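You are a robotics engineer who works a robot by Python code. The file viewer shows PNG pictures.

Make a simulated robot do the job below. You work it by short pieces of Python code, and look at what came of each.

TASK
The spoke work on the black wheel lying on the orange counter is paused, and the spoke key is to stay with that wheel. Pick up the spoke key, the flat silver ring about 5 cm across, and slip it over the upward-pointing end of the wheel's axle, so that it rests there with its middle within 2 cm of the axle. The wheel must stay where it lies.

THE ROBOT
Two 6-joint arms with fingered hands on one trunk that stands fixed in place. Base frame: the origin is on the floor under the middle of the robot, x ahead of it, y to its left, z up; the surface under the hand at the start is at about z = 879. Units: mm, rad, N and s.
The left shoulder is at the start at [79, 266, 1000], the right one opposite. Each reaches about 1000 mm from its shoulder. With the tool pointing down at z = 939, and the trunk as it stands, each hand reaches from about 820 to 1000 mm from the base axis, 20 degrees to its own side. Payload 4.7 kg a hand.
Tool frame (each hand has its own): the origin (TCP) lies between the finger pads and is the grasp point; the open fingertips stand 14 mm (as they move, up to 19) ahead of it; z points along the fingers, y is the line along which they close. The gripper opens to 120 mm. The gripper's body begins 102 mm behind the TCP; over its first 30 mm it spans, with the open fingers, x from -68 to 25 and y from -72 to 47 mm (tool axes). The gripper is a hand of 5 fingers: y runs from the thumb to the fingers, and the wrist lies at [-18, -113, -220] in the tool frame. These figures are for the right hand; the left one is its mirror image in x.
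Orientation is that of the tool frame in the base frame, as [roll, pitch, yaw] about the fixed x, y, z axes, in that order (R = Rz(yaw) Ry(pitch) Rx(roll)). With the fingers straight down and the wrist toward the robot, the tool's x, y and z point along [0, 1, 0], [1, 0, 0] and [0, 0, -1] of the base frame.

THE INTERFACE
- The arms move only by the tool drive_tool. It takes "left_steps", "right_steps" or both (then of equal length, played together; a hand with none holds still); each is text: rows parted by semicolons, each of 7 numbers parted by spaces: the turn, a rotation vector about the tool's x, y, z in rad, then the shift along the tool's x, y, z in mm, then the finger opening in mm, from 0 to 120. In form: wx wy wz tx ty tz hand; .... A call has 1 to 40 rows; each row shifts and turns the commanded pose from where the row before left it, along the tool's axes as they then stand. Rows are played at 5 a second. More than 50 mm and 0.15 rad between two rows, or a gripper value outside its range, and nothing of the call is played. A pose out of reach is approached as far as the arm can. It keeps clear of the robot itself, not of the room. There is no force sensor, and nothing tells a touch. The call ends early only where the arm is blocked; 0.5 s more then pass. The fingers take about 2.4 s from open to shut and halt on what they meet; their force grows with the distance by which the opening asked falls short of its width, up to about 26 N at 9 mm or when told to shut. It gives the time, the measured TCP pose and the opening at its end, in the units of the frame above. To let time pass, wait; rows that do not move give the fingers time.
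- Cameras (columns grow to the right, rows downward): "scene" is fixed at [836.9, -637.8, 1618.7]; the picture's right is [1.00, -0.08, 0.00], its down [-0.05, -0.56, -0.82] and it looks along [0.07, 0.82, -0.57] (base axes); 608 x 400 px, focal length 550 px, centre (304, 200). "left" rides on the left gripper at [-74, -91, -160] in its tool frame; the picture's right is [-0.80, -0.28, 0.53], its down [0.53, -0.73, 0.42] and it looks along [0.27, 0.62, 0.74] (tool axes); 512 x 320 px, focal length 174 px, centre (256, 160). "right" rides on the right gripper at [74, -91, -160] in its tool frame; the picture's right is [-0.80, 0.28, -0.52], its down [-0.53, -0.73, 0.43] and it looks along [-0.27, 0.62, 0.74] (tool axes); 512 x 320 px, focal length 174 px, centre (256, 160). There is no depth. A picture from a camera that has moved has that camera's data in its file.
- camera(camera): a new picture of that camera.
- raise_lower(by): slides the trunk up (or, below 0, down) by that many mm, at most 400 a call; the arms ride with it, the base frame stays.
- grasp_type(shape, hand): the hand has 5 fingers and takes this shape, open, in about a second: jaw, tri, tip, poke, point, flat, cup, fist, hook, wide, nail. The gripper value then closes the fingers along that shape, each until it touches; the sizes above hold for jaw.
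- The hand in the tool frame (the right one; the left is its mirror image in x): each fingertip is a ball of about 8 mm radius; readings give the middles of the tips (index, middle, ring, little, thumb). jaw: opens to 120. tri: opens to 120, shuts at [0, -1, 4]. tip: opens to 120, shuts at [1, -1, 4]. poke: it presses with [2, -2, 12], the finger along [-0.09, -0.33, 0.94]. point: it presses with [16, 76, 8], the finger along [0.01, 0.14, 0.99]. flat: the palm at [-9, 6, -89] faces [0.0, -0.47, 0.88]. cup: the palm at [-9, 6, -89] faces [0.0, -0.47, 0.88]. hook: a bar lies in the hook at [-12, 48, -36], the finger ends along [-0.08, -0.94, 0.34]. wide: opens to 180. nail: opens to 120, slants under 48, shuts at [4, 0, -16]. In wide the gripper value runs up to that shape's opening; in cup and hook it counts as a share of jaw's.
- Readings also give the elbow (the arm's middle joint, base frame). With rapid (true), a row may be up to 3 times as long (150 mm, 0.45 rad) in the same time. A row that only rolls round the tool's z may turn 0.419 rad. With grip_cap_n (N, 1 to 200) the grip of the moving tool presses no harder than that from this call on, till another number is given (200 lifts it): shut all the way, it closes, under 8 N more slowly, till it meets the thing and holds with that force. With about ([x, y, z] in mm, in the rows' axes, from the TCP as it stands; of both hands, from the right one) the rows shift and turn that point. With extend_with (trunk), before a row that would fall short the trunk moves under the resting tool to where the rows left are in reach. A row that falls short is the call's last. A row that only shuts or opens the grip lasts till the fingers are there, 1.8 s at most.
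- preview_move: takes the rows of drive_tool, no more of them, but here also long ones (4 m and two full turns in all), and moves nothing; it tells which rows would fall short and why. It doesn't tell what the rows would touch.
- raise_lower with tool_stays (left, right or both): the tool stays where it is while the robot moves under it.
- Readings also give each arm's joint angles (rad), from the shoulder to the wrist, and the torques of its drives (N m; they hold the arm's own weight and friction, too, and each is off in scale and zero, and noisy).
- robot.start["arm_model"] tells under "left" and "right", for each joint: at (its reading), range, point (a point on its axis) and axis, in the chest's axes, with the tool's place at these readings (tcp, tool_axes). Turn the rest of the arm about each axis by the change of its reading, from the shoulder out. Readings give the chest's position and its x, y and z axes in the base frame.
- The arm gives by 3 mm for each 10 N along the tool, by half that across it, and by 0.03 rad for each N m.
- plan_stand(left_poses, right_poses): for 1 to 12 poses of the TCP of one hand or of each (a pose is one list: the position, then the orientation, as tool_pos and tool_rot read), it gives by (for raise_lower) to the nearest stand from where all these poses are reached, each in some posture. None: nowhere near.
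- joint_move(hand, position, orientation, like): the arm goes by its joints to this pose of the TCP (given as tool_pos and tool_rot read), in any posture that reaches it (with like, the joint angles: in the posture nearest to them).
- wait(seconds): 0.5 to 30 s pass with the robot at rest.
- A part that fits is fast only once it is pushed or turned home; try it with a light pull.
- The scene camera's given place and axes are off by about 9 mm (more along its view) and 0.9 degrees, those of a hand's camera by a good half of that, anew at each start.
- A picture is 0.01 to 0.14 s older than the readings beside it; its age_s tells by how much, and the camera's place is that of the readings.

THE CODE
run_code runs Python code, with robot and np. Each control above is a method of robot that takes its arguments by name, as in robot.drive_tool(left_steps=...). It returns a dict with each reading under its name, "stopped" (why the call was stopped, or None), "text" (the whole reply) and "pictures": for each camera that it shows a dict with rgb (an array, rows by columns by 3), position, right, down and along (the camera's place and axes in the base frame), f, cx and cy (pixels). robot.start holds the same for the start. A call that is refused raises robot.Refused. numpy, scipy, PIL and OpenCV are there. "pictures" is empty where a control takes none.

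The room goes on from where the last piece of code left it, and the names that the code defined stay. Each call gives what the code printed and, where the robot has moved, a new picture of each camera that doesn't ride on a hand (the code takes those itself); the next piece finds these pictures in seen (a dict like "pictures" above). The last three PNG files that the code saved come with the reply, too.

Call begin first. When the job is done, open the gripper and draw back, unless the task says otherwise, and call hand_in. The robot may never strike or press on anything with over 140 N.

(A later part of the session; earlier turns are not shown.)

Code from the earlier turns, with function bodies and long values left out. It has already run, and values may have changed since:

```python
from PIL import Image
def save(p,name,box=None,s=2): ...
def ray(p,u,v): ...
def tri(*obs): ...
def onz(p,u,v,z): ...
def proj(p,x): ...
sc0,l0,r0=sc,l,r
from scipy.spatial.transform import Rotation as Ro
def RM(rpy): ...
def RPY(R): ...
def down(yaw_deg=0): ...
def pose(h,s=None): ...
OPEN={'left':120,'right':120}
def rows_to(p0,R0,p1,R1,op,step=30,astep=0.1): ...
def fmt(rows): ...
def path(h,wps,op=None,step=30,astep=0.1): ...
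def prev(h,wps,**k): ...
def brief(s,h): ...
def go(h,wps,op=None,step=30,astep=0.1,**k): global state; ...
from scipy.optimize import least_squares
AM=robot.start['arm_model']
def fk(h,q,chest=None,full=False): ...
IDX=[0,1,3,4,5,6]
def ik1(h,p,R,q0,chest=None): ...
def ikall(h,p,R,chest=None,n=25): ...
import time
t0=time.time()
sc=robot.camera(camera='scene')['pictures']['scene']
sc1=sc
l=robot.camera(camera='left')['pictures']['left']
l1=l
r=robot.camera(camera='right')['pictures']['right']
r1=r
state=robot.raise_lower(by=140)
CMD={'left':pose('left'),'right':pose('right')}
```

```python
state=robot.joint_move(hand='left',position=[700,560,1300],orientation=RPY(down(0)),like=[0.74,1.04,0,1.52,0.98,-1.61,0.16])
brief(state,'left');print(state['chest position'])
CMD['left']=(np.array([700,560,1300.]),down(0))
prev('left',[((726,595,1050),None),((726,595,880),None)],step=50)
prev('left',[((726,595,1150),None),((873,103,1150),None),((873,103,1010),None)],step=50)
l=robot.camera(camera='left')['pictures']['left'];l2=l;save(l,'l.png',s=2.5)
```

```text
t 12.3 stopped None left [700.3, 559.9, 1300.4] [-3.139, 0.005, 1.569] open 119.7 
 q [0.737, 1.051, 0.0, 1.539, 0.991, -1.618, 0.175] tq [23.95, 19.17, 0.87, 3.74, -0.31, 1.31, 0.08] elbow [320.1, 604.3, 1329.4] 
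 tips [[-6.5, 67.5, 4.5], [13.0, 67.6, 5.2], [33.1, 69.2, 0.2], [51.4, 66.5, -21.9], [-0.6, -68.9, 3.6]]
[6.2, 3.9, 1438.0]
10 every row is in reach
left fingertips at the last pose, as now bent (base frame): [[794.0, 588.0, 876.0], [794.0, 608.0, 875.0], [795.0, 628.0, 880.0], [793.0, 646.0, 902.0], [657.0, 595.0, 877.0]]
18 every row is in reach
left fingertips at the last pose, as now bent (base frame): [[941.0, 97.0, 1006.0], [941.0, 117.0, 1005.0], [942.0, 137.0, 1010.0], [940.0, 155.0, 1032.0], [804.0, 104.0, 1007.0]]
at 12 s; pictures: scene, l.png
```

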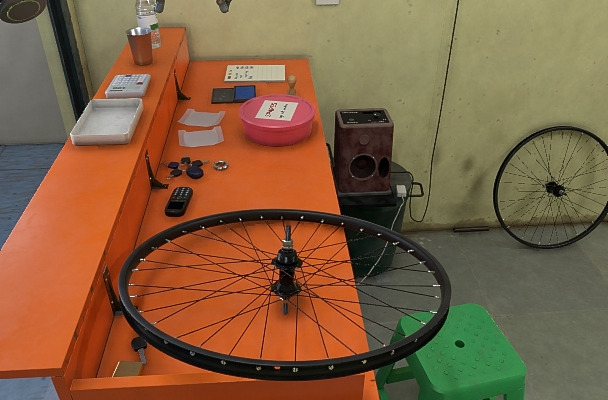

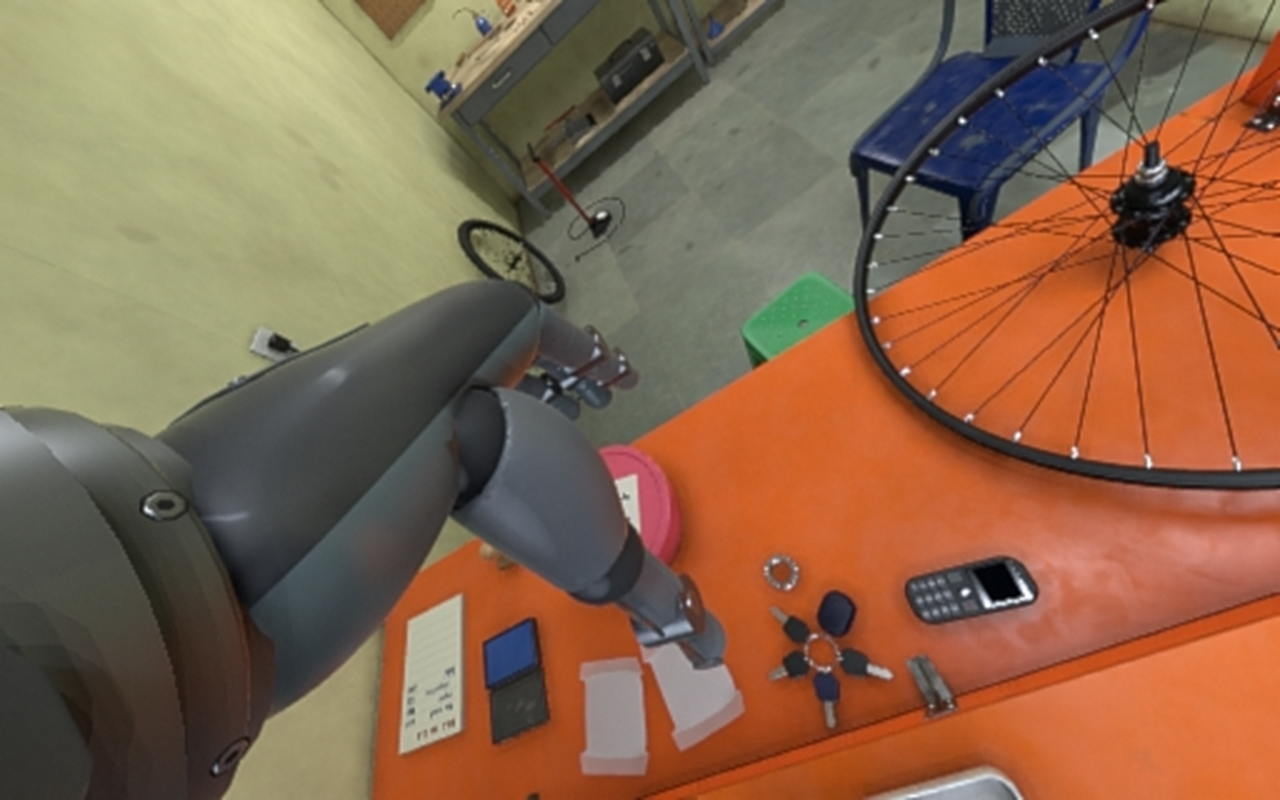

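```python
def cam(c): return robot.camera(camera=c)['pictures'][c]
def crop_at(p,x,name,half=40,s=10):
    u,v=proj(p,x);u=int(round(u));v=int(round(v))
    box=(u-half,v-half,u+half,v+half);save(p,name,box,s);print(name,'box',box,'scale',s,'proj',proj(p,x));return box
go('left',[((726,595,1100),None)],step=35)
l3=cam('left')
crop_at(l3,(727,597,885),'a.png',30,14)
go('left',[((726,595,980),None)],step=25)
l4=cam('left')
crop_at(l4,(727,597,885),'b.png',35,14)
save(l4,'l.png',s=2.5)
```

```text
t 14.1 stopped None left [725.6, 595.4, 1098.9] [3.141, 0.001, 1.566] open 119.7 
 q [0.538, 0.876, 0.0, 1.318, 0.857, -1.271, -0.042] tq [23.69, 20.0, 1.0, 5.97, -0.02, 1.57, 0.12] elbow [292.9, 573.5, 1233.5] 
 tips [[-6.5, 67.5, 4.5], [13.0, 67.6, 5.2], [33.1, 69.2, 0.2], [51.4, 66.5, -21.9], [-0.6, -68.9, 3.6]]
 err [-0.4  0.4 -1.1] rot err [-0.001  -0.0006 -0.0048]
a.png box (280, 194, 340, 254) scale 14 proj [309.7 224.1]
t 15.7 stopped None left [725.3, 593.3, 980.2] [3.141, 0.001, 1.566] open 119.7 
 q [0.482, 0.75, 0.0, 1.138, 0.799, -1.065, -0.175] tq [23.27, 18.86, 0.9, 7.27, 0.07, 1.48, 0.14] elbow [289.4, 542.6, 1187.9] 
 tips [[-6.5, 67.5, 4.5], [13.0, 67.6, 5.2], [33.1, 69.2, 0.2], [51.4, 66.5, -21.9], [-0.6, -68.9, 3.6]]
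 err [-0.7 -1.7  0.2] rot err [-0.001  -0.0006 -0.0048]
b.png box (252, 178, 322, 248) scale 14 proj [286.7 213.3]
at 16 s; pictures: scene, a.png, b.png, l.png
```

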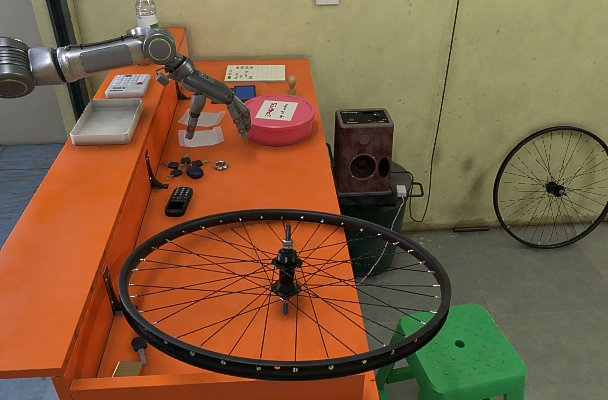

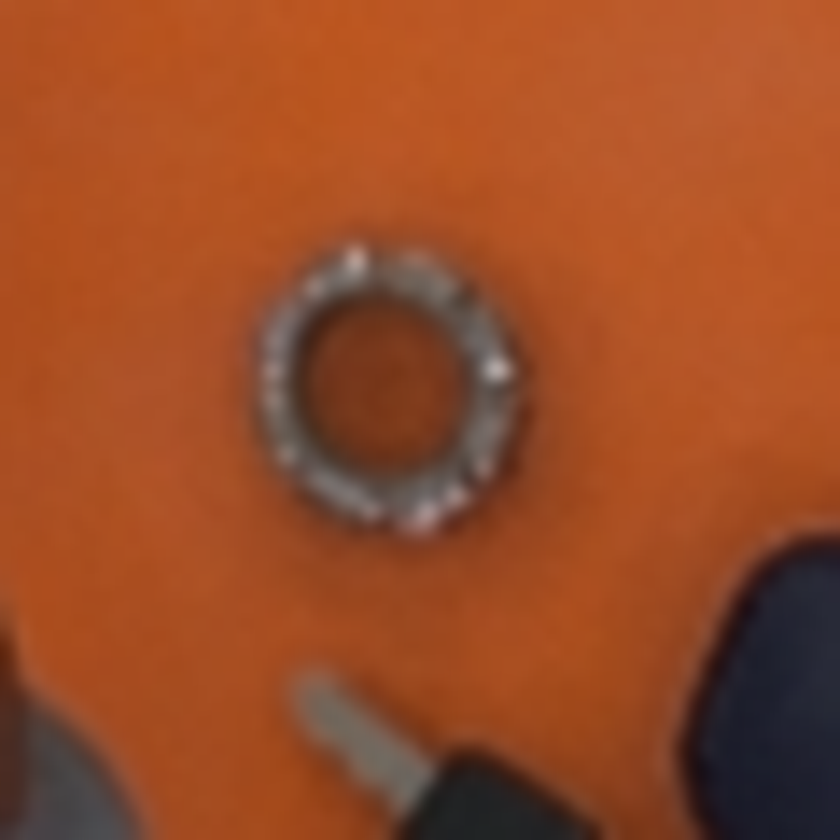

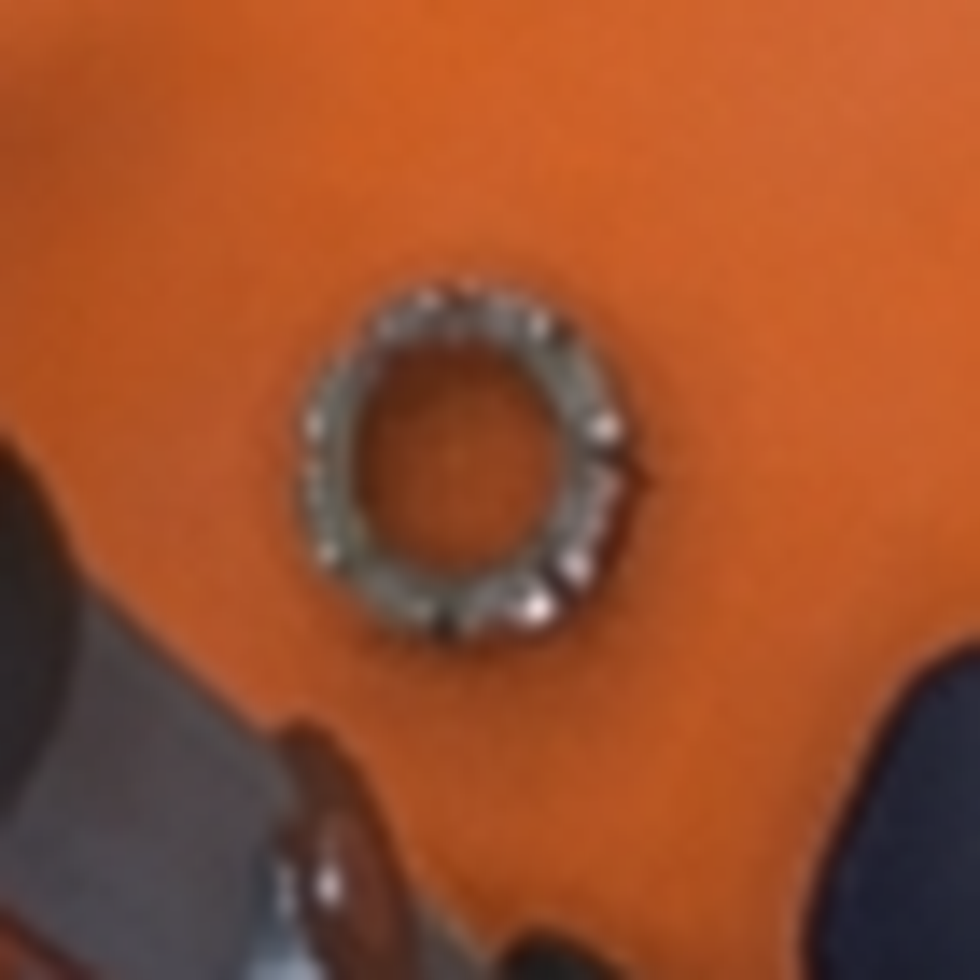

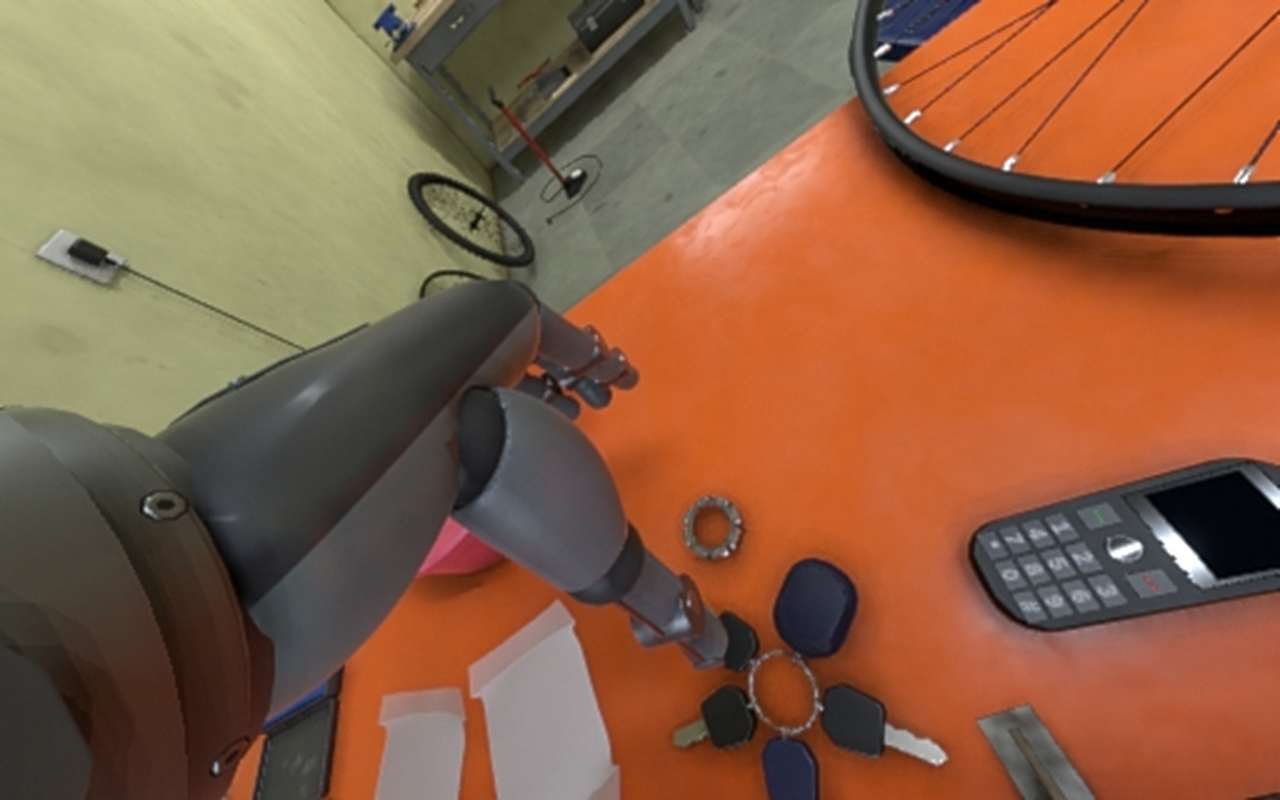

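```python
def setopen(h,op,n=1,**k):
    global state
    OPEN[h]=op
    state=robot.drive_tool(**{h+'_steps':fmt([[0,0,0,0,0,0,op]]*n)},**k)
    print(op,'->',state[h+'_opening'],state[h+'_fingertips'],state['stopped'])
    return state
print(tri((l2,312.4,228.8),(l3,307.6,221.9),(l4,285.2,211.0),(l0,254.6,163.4)))
for z in (879,885,890): print(z,onz(l2,312.4,228.8,z),onz(l3,307.6,221.9,z),onz(l4,285.2,211.0,z))
ims=[]
for shp in ('tri','tip','nail'):
    state=robot.grasp_type(shape=shp,hand='left');print(shp,state['left_opening'])
    for op in (60,53,48,43,36):
        setopen('left',op,2)
        if op==43:
            a=cam('left');b=cam('scene')
            ia=Image.fromarray(a['rgb']).crop((200,130,340,260)).resize((560,520),Image.LANCZOS)
            ib=Image.fromarray(b['rgb']).crop((170,70,270,180)).resize((473,520),Image.LANCZOS)
            ims.append(np.hstack([ia,ib]))
Image.fromarray(np.vstack(ims)).save('a.png')
```

```text
(array([737.8, 601.4, 873. ]), [3.3, 2.1, 2.0, 1.0])
879 [739.8 600.7 879. ] [734.  600.1 879. ] [733.5 599.6 879. ]
885 [738.5 599.5 885. ] [732.4 598.8 885. ] [731.2 597.8 885. ]
890 [737.4 598.5 890. ] [731.1 597.8 890. ] [729.3 596.3 890. ]
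tri 118.5
60 -> 59.5 [[-9.7, 37.6, 6.3], [10.0, 38.3, 4.6], [30.1, -8.7, -65.7], [42.8, -9.9, -72.9], [-0.1, -39.2, 4.7]] None
53 -> 53.1 [[-10.3, 34.3, 6.0], [10.4, 35.3, 4.5], [30.1, -8.7, -65.7], [42.8, -9.9, -72.9], [-0.6, -35.5, 3.2]] None
48 -> 47.7 [[-10.0, 32.4, 5.2], [9.5, 31.7, 4.7], [30.4, -7.8, -66.1], [42.8, -9.9, -72.9], [0.0, -33.1, 2.5]] None
43 -> 43.6 [[-10.4, 29.7, 4.9], [10.2, 30.5, 4.8], [30.0, -8.7, -65.0], [42.8, -9.9, -72.9], [-0.2, -30.0, 2.9]] None
36 -> 36.4 [[-9.9, 26.2, 4.4], [10.1, 26.3, 3.7], [30.2, -9.3, -66.0], [42.9, -9.9, -73.8], [-0.3, -27.1, 3.3]] None
tip 110.7
60 -> 59.0 [[-0.1, 38.2, 5.4], [10.3, -4.4, -56.3], [29.1, -7.6, -66.3], [44.8, -10.8, -73.8], [-0.3, -39.5, 3.9]] None
53 -> 53.8 [[0.9, 35.2, 4.9], [10.3, -4.4, -56.3], [29.2, -9.3, -64.9], [42.6, -10.0, -73.0], [0.4, -36.0, 2.4]] None
48 -> 49.6 [[-0.8, 31.8, 3.4], [10.3, -4.4, -56.3], [29.5, -9.2, -66.5], [43.3, -9.9, -73.9], [0.2, -32.7, 3.4]] None
43 -> 41.6 [[-0.7, 30.2, 4.6], [10.3, -4.4, -56.3], [28.8, -7.8, -65.7], [43.3, -9.9, -73.9], [-0.4, -30.4, 4.3]] None
36 -> 35.1 [[0.0, 26.8, 5.2], [10.3, -4.4, -56.3], [29.9, -8.3, -65.8], [43.3, -9.9, -73.9], [0.3, -27.2, 4.3]] None
nail 111.4
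60 -> 59.8 [[-0.3, 38.0, -6.4], [10.3, -4.4, -56.3], [29.9, -8.3, -65.8], [43.3, -9.9, -73.9], [1.2, -39.3, -6.4]] None
53 -> 53.1 [[-0.8, 35.5, -9.7], [10.3, -4.4, -56.3], [29.1, -8.5, -66.5], [43.3, -9.9, -73.9], [-0.1, -36.5, -12.4]] None
48 -> 48.1 [[-0.9, 31.7, -14.9], [9.9, -4.3, -55.9], [28.6, -7.9, -65.9], [43.1, -9.5, -73.5], [-0.4, -33.4, -16.6]] None
43 -> 42.6 [[-2.2, 30.4, -15.4], [9.9, -4.3, -55.9], [28.6, -7.9, -65.9], [43.1, -9.5, -73.5], [-1.0, -31.0, -16.4]] None
36 -> 35.9 [[-2.0, 25.5, -15.0], [10.7, -4.0, -56.4], [30.1, -7.7, -65.2], [43.2, -10.4, -73.3], [-2.3, -27.5, -17.3]] None
at 37 s; pictures: scene, a.png
```

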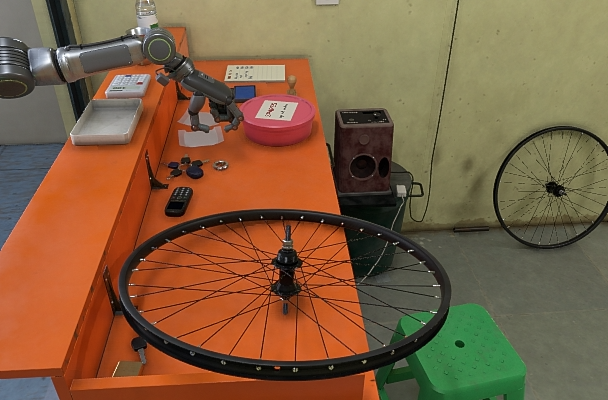

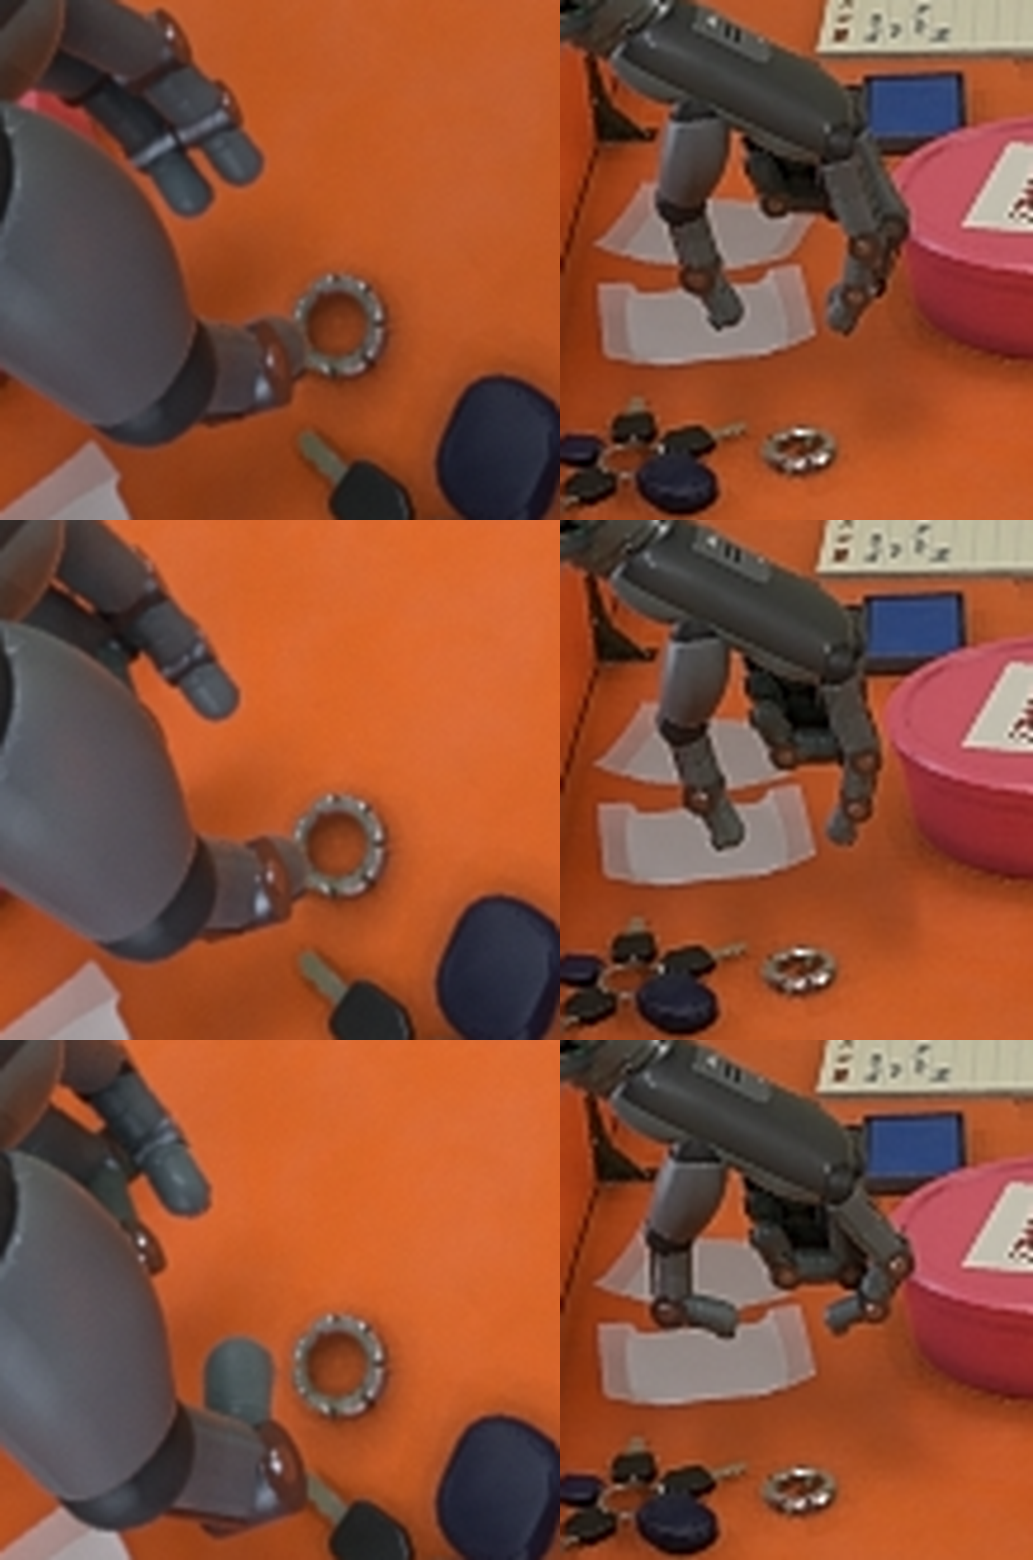

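```python
state=robot.grasp_type(shape='tri',hand='left');setopen('left',58,2)
views=[]
def snap(h='left',store=views):
    res=robot.camera(camera=h);p=res['pictures'][h]
    p=dict(p);p['tp'],p['tR']=pose(h);store.append(p);return p
def tilt(R,ax,deg): return Ro.from_euler(ax,deg,degrees=True).as_matrix()@R
W=[((731,598,985),down(0)),((731,598,985),down(30)),((731,560,1000),down(50)),((731,598,1000),down(-22)),((690,560,1060),tilt(down(0),'y',-15)),((780,560,1060),tilt(down(10),'y',12)),((731,500,1060),tilt(down(0),'x',15)),((731,598,985),down(0))]
prev('left',W,step=50,astep=0.15)
```

```text
58 -> 58.0 [[-10.8, 37.1, 4.8], [9.9, 38.1, 4.7], [30.1, -7.7, -65.2], [43.2, -10.4, -73.3], [0.7, -38.1, 4.1]] None
31 every row is in reach
left fingertips at the last pose, as now bent (base frame): [[768.0, 587.0, 980.0], [769.0, 608.0, 980.0], [723.0, 628.0, 1051.0], [721.0, 642.0, 1059.0], [692.0, 598.0, 981.0]]
at 40 s; pictures: scene
```

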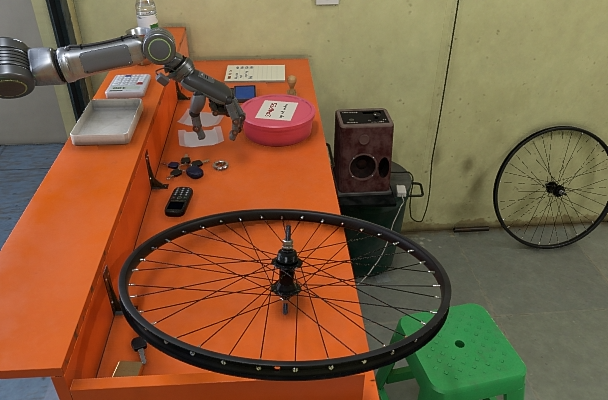

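```python
for w in W:
    s=go('left',[w],step=25,astep=0.08)
    if s['stopped']: break
    state=robot.wait(seconds=0.5)
    snap()
ims=[np.asarray(v['rgb']) for v in views]
Image.fromarray(np.vstack([np.hstack(ims[i:i+2]) for i in range(0,8,2)])).save('a.png')
```

```text
t 40.3 stopped None left [731.4, 596.8, 984.3] [3.141, 0.001, 1.566] open 58.0 
 q [0.499, 0.754, 0.0, 1.117, 0.806, -1.068, -0.187] tq [24.21, 19.89, 1.01, 7.1, 0.14, 1.25, 0.09] elbow [293.3, 537.5, 1190.9] 
 tips [[-10.8, 37.1, 4.8], [9.9, 38.1, 4.7], [30.1, -7.7, -65.2], [43.2, -10.4, -73.3], [0.7, -38.1, 4.1]]
 err [ 0.4 -1.2 -0.7] rot err [-0.001  -0.0006 -0.0048]
t 42.9 stopped None left [730.0, 598.3, 984.6] [-3.141, 0.0, 2.096] open 57.6 
 q [0.487, 0.677, 0.0, 1.246, 0.346, -1.199, 0.49] tq [24.24, 18.01, 0.7, 6.76, -0.54, 1.32, 0.03] elbow [294.2, 512.7, 1167.9] 
 tips [[-10.8, 37.1, 4.8], [9.9, 38.1, 4.7], [30.1, -7.7, -65.2], [43.2, -10.4, -73.3], [0.7, -38.1, 4.1]]
 err [-1.   0.3 -0.4] rot err [-0.0003  0.0005  0.0016]
t 45.1 stopped None left [729.1, 559.2, 1000.2] [-3.14, 0.0, 2.447] open 57.6 
 q [0.532, 0.569, 0.0, 1.335, 0.061, -1.456, 0.857] tq [25.32, 14.88, 0.97, 7.02, -1.06, 0.93, 0.11] elbow [320.3, 478.1, 1152.9] 
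 tips [[-10.8, 37.1, 4.8], [9.9, 38.1, 4.7], [28.6, -7.4, -66.2], [43.2, -10.4, -73.3], [0.7, -38.1, 4.1]]
 err [-1.9 -0.8  0.2] rot err [-0.0012  0.001   0.0035]
t 49.3 stopped None left [730.6, 598.0, 1000.2] [3.139, -0.003, 1.189] open 57.6 
 q [0.581, 0.796, 0.0, 0.941, 1.107, -1.148, -0.723] tq [25.22, 20.19, 1.23, 6.98, 0.87, 0.93, 0.04] elbow [313.5, 548.1, 1219.4] 
 tips [[-10.8, 37.1, 4.8], [9.9, 38.1, 4.7], [28.1, -8.5, -65.3], [43.2, -10.4, -73.3], [0.7, -38.1, 4.1]]
 err [-0.4  0.   0.2] rot err [ 0.0018 -0.0035  0.0022]
t 51.6 stopped None left [689.2, 560.5, 1061.0] [2.881, 0.002, 1.573] open 57.6 
 q [0.253, 0.864, 0.0, 1.614, 0.775, -0.935, 0.134] tq [18.92, 19.39, 0.82, 5.58, -0.1, 1.62, 0.04] elbow [196.2, 584.4, 1182.9] 
 tips [[-10.8, 37.1, 4.8], [9.9, 38.1, 4.7], [29.4, -8.3, -66.7], [43.2, -10.4, -73.3], [0.7, -38.1, 4.1]]
 err [-0.8  0.5  1. ] rot err [-0.002   0.0012  0.0022]
t 54.1 stopped None left [780.7, 558.7, 1059.1] [-2.937, -0.033, 1.74] open 57.6 
 q [0.791, 0.677, 0.0, 0.956, 0.531, -1.388, 0.012] tq [30.32, 15.75, 0.76, 7.09, -0.11, 0.91, -0.01] elbow [388.7, 492.0, 1247.2] 
 tips [[-10.8, 37.1, 4.8], [9.9, 38.1, 4.7], [28.9, -8.6, -65.8], [43.2, -10.4, -73.3], [0.7, -38.1, 4.1]]
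 err [ 0.7 -1.3 -0.9] rot err [-0.0028 -0.0023 -0.0017]
t 56.4 stopped None left [730.6, 500.6, 1059.2] [-3.141, -0.261, 1.572] open 57.6 
 q [0.517, 0.599, 0.0, 1.553, 0.326, -1.422, 0.014] tq [25.06, 14.17, 0.94, 6.77, -0.46, 1.2, 0.02] elbow [311.3, 486.4, 1157.0] 
 tips [[-10.8, 37.1, 4.8], [9.9, 38.1, 4.7], [28.9, -8.6, -65.8], [43.2, -10.4, -73.3], [0.7, -38.1, 4.1]]
 err [-0.4  0.6 -0.8] rot err [-0.0008  0.0006  0.0014]
t 58.5 stopped None left [731.2, 597.0, 985.9] [-3.14, 0.0, 1.573] open 57.6 
 q [0.501, 0.756, 0.0, 1.119, 0.805, -1.072, -0.18] tq [24.4, 18.83, 0.68, 6.69, 0.3, 1.21, 0.04] elbow [291.4, 538.7, 1188.5] 
 tips [[-10.8, 37.1, 4.8], [9.9, 38.1, 4.7], [29.5, -8.2, -65.7], [43.2, -10.4, -73.3], [0.7, -38.1, 4.1]]
 err [ 0.2 -1.   0.9] rot err [-0.      0.0016  0.0022]
at 59 s; pictures: scene, a.png
```

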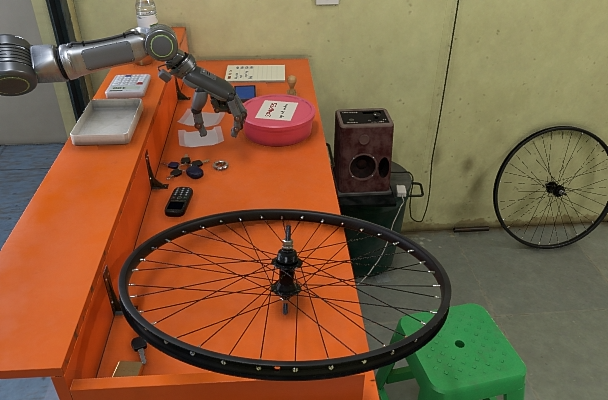

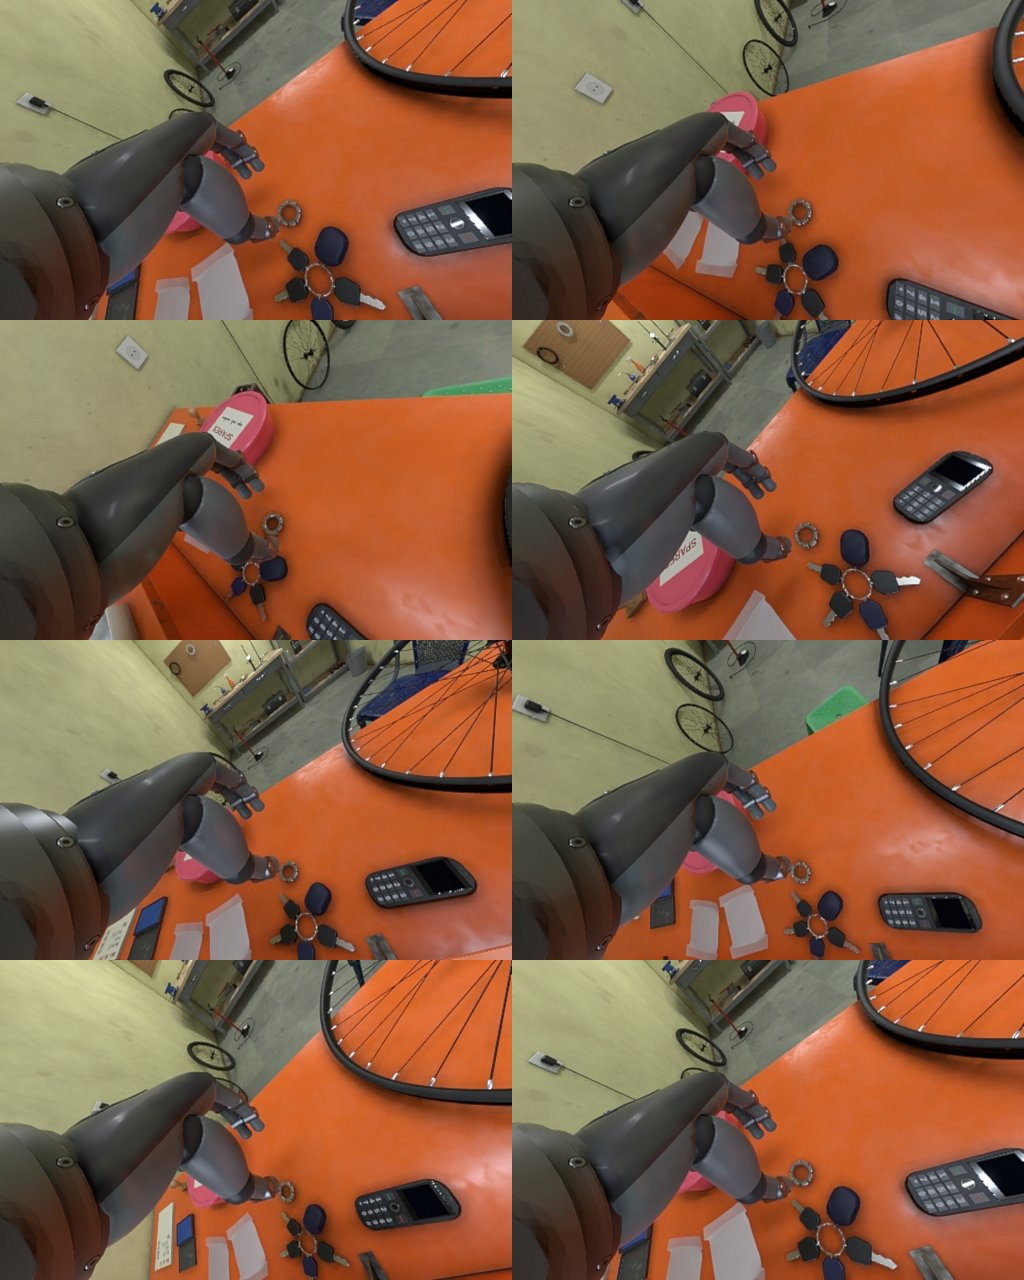

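```python
import cv2
LV=[l0,l1,l2,l3,l4]+views
def handmask(S,side='left'):
    m=np.full((320*S,512*S),255,np.uint8)
    poly=np.array([(0,150),(70,150),(130,120),(190,103),(225,105),(262,135),(272,170),(262,195),(295,225),(298,272),(270,275),(180,225),(125,275),(110,320),(0,320)],float)
    if side=='right': poly[:,0]=512-poly[:,0]
    cv2.fillPoly(m,[(poly*S).astype(np.int32)],0);return m
sift=cv2.SIFT_create(contrastThreshold=0.02)
def feats(p,side='left'):
    S=2;g=cv2.cvtColor(np.asarray(p['rgb']).astype(np.uint8),cv2.COLOR_RGB2GRAY);g=cv2.resize(g,None,fx=S,fy=S,interpolation=cv2.INTER_CUBIC)
    k,d=sift.detectAndCompute(g,handmask(S,side))
    return (np.array([x.pt for x in k])+0.5-0.25)/S,d
def camR(p): return np.array([p['right'],p['down'],p['along']]).T
def matchall(V,side='left'):
    F=[feats(p,side) for p in V];M=[];bf=cv2.BFMatcher()
    for i in range(len(V)):
        for j in range(i+1,len(V)):
            for a,b in bf.knnMatch(F[i][1],F[j][1],k=2):
                if a.distance<0.7*b.distance:
                    M.append((i,j,*F[i][0][a.queryIdx],*F[j][0][a.trainIdx]))
    return np.array(M)
def calib(V,M,verbose=True):
    n=len(V);R0=np.array([Ro.from_matrix(camR(p)).as_matrix() for p in V]);P0=np.array([p['position'] for p in V],float)
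    I=M[:,0].astype(int);J=M[:,1].astype(int);f=V[0]['f']
    a=np.c_[(M[:,2]-256)/f,(M[:,3]-160)/f,np.ones(len(M))];b=np.c_[(M[:,4]-256)/f,(M[:,5]-160)/f,np.ones(len(M))]
    def epi(x):
        dv=x[6:].reshape(n,6)
        R=Ro.from_rotvec(dv[:,:3]).as_matrix()@R0@Ro.from_rotvec(x[:3]).as_matrix();P=P0+R0@x[3:6]+dv[:,3:]
        da=np.einsum('nij,nj->ni',R[I],a);db=np.einsum('nij,nj->ni',R[J],b);t=P[J]-P[I]
        na=np.cross(t,db);nb=np.cross(t,da)
        ga=np.einsum('nji,nj->ni',R[I],na)[:,:2];gb=np.einsum('nji,nj->ni',R[J],nb)[:,:2]
        return f*np.sum(da*na,1)/np.sqrt((ga**2).sum(1)+(gb**2).sum(1)+1e-9)
    x=np.zeros(6+6*n);base=np.linalg.norm(P0[I]-P0[J],axis=1)
    ok=(np.abs(epi(x))<5)&(base>15)
    for it in range(3):
        def res(x):
            e=epi(x)[ok]/0.4;e=np.sign(e)*np.sqrt(np.log1p(e*e))
            return np.r_[e,x[:3]/0.007,x[3:6]/4,(x[6:].reshape(n,6)/[.0015,.0015,.0015,.5,.5,.5]).ravel()]
        s=least_squares(res,x,x_scale=np.r_[[.005]*3,[3]*3,np.tile([.002]*3+[.5]*3,n)]);x=s.x
        ok=(np.abs(epi(x))<1.5)&(base>15)
    cov=np.linalg.inv(s.jac.T@s.jac)
    if verbose: print('n',ok.sum(),'of',len(M),'med',np.median(np.abs(epi(x)[ok])),'rot',x[:3].round(4),'t',x[3:6].round(1),'sd',np.sqrt(np.diag(cov))[:6].round(4),'\n pose corr rms',x[6:].reshape(n,6).std(0).round(4))
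    return x
M=matchall(LV);xL=calib(LV,M)
def fix(p,x,k=None):
    R=Ro.from_matrix(camR(p)).as_matrix();P=np.array(p['position'])+R@x[3:6];R=R@Ro.from_rotvec(x[:3]).as_matrix()
    if k is not None:
        d=x[6:].reshape(-1,6)[k];R=Ro.from_rotvec(d[:3]).as_matrix()@R;P=P+d[3:]
    q=dict(p);q.update(position=P,right=R[:,0],down=R[:,1],along=R[:,2]);return q
LF=[fix(p,xL,k) for k,p in enumerate(LV)]
# top-down rectification
def rect(p,c,z,half=60,s=4):
    g=(np.arange(2*half*s)+0.5)/s-half
    Y,X=np.meshgrid(c[1]-g,c[0]-g)
    D=np.stack([X,Y,np.full_like(X,z)],-1)-p['position'];a=D@p['along']
    u=p['cx']+p['f']*(D@p['right'])/a-0.5;v=p['cy']+p['f']*(D@p['down'])/a-0.5
    im=cv2.remap(np.asarray(p['rgb']).astype(np.uint8),u.astype(np.float32),v.astype(np.float32),cv2.INTER_CUBIC)
    m=half*s;cv2.circle(im,(m,m),int(22*s),(0,255,0),1);cv2.drawMarker(im,(m,m),(0,255,0),cv2.MARKER_CROSS,10,1)
    return im
T=[rect(p,(732,599),885,40,4) for p in LF[1:13]]
Image.fromarray(np.vstack([np.hstack(T[i:i+4]) for i in range(0,12,4)])).save('a.png')
```

```text
n 3951 of 7054 med 0.1503376755345202 rot [-0.0092  0.0028 -0.0007] t [-1.1  1.2 -9.6] sd [1.2000e-03 1.3000e-03 1.7000e-03 9.1260e-01 7.7790e-01 1.3583e+00] 
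 pose corr rms [9.000e-04 1.000e-03 6.000e-04 6.239e-01 3.621e-01 4.139e-01]
at 59 s; pictures: a.png
```

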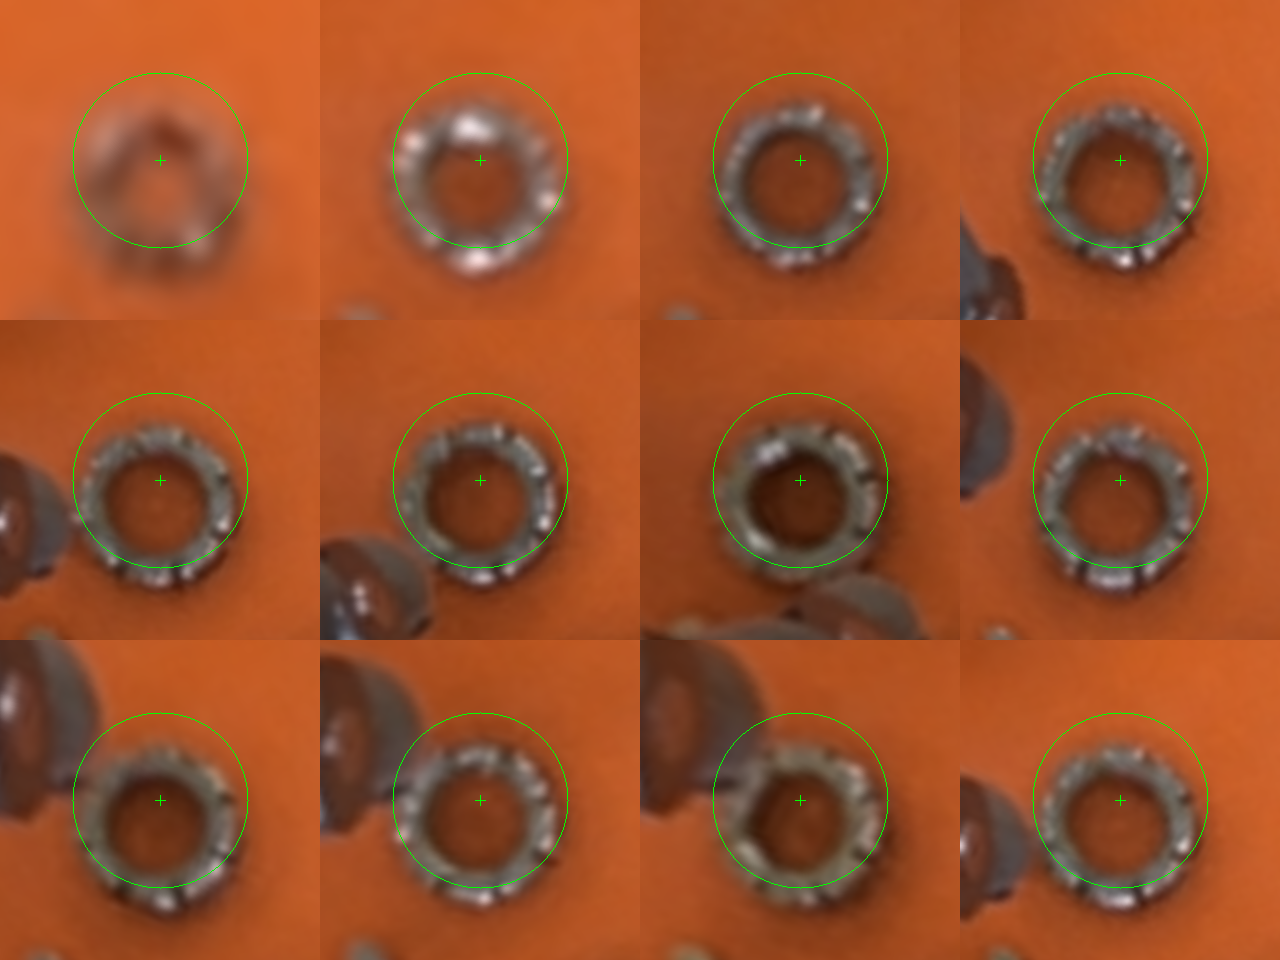

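```python
def overlay(p,h,name,box,s=8,extra=()):
    im=np.array(Image.fromarray(np.asarray(p['rgb']).astype(np.uint8)).crop(box).resize(((box[2]-box[0])*s,(box[3]-box[1])*s),Image.LANCZOS))
    tp,tR=pose(h)
    for t in state[h+'_fingertips']:
        X=tp+tR@np.array(t);u,v=proj(p,X);rad=8*p['f']/((X-p['position'])@p['along'])
        cv2.circle(im,(int((u-box[0])*s),int((v-box[1])*s)),int(rad*s),(0,255,0),1)
    for X in extra:
        u,v=proj(p,X);cv2.drawMarker(im,(int((u-box[0])*s),int((v-box[1])*s)),(0,255,255),cv2.MARKER_CROSS,8,1)
    if name: Image.fromarray(im).save(name)
    return im
overlay(LF[-1],'left','a.png',(215,130,335,250),8)
pts=[]
for m in M:
    i,j=int(m[0]),int(m[1])
    if np.linalg.norm(LF[i]['position']-LF[j]['position'])<70 or min(i,j)<3: continue
    X,e=tri((LF[i],m[2],m[3]),(LF[j],m[4],m[5]))
    if max(e)<0.6 and 560<X[0]<1000 and 400<X[1]<900 and 850<X[2]<960: pts.append(X)
pts=np.array(pts)
for nm,(x0,x1,y0,y1) in dict(ring=(700,750,575,625),keys=(580,700,590,660),fob=(635,690,545,590),paper=(580,740,670,880),phone=(600,680,400,510)).items():
    q=pts[(pts[:,0]>x0)&(pts[:,0]<x1)&(pts[:,1]>y0)&(pts[:,1]<y1)]
    if len(q): print(nm,len(q),np.percentile(q[:,2],[10,25,50,75,90]).round(1))
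Image.fromarray(rect(LF[-1],(700,599),883,110,4)).save('b.png')
```

```text
ring 9 [882.  883.6 885.7 887.7 888.4]
keys 73 [874.4 878.4 881.2 884.1 887.5]
fob 18 [876.2 877.4 884.4 889.3 891.6]
paper 83 [875.4 878.6 881.7 883.9 885.6]
phone 264 [886.9 889.5 890.9 891.6 893.4]
at 59 s; pictures: a.png, b.png
```

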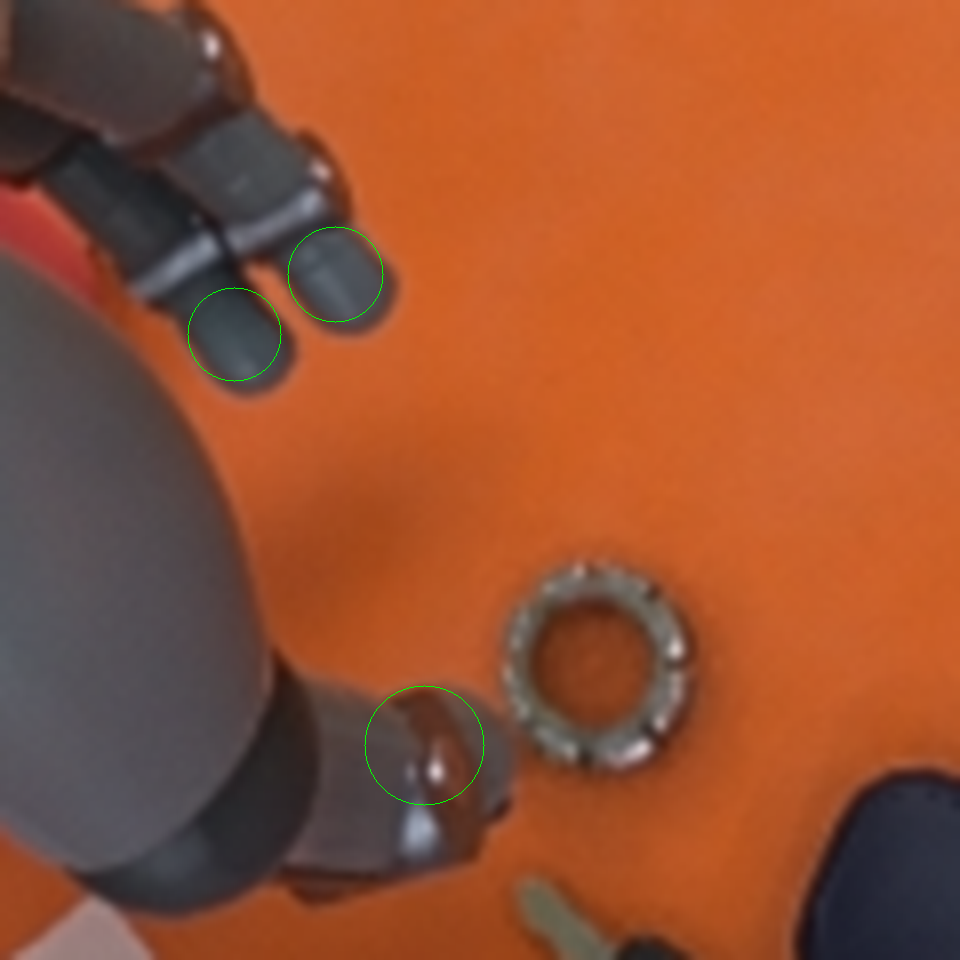

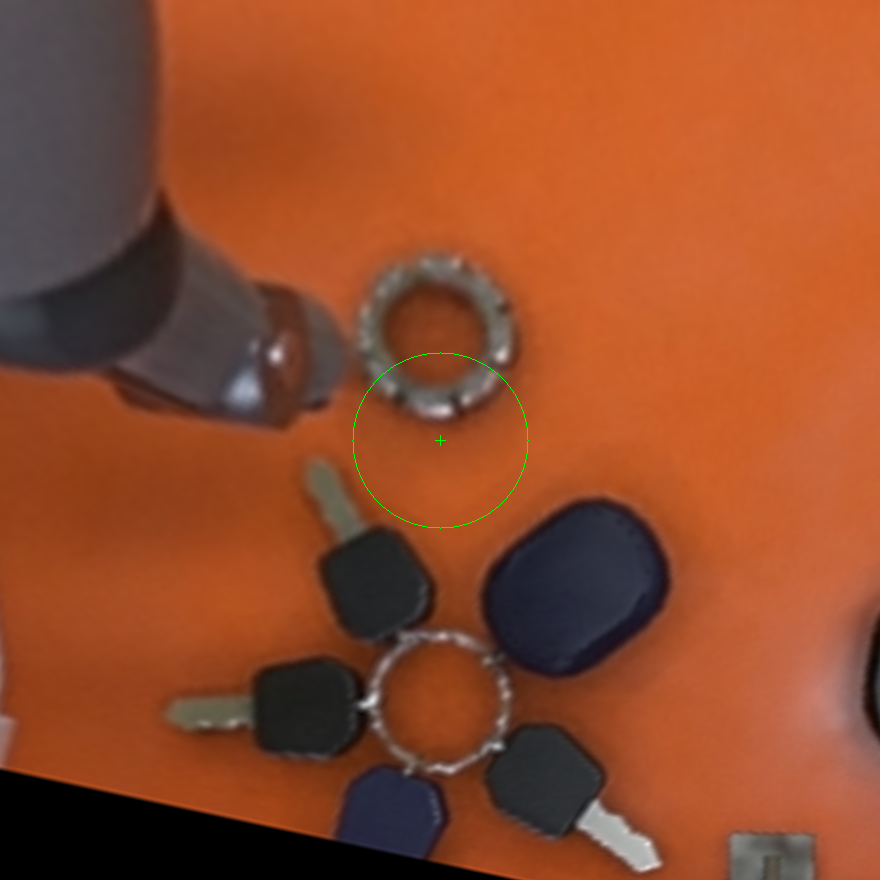

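```python
C0=np.array([726.5,599.5])
def look(h='left',name='a.png',box=(215,130,335,250),s=8,extra=()):
    p=fix(snap(h,[]),xL);overlay(p,h,name,box,s,extra);return p
go('left',[((*C0,930),down(0))],op=54,step=12)
p=look()
sc=cam('scene');save(sc,'s.png',(0,30,300,210),4)
Image.fromarray(rect(p,C0,885,45,8)).save('b.png')
```

```text
t 60.6 stopped None left [726.0, 598.6, 930.5] [-3.138, 0.0, 1.571] open 54.5 
 q [0.489, 0.703, 0.0, 0.998, 0.806, -0.962, -0.267] tq [23.68, 19.35, 1.34, 7.22, 0.26, 1.39, 0.1] elbow [294.1, 525.3, 1174.3] 
 tips [[-11.3, 35.4, 5.1], [10.1, 35.9, 5.1], [29.3, -7.5, -64.6], [43.5, -10.3, -74.4], [0.4, -36.8, 3.3]]
 err [-0.5 -0.9  0.5] rot err [-0.      0.0036  0.0002]
at 61 s; pictures: scene, a.png, s.png, b.png
```

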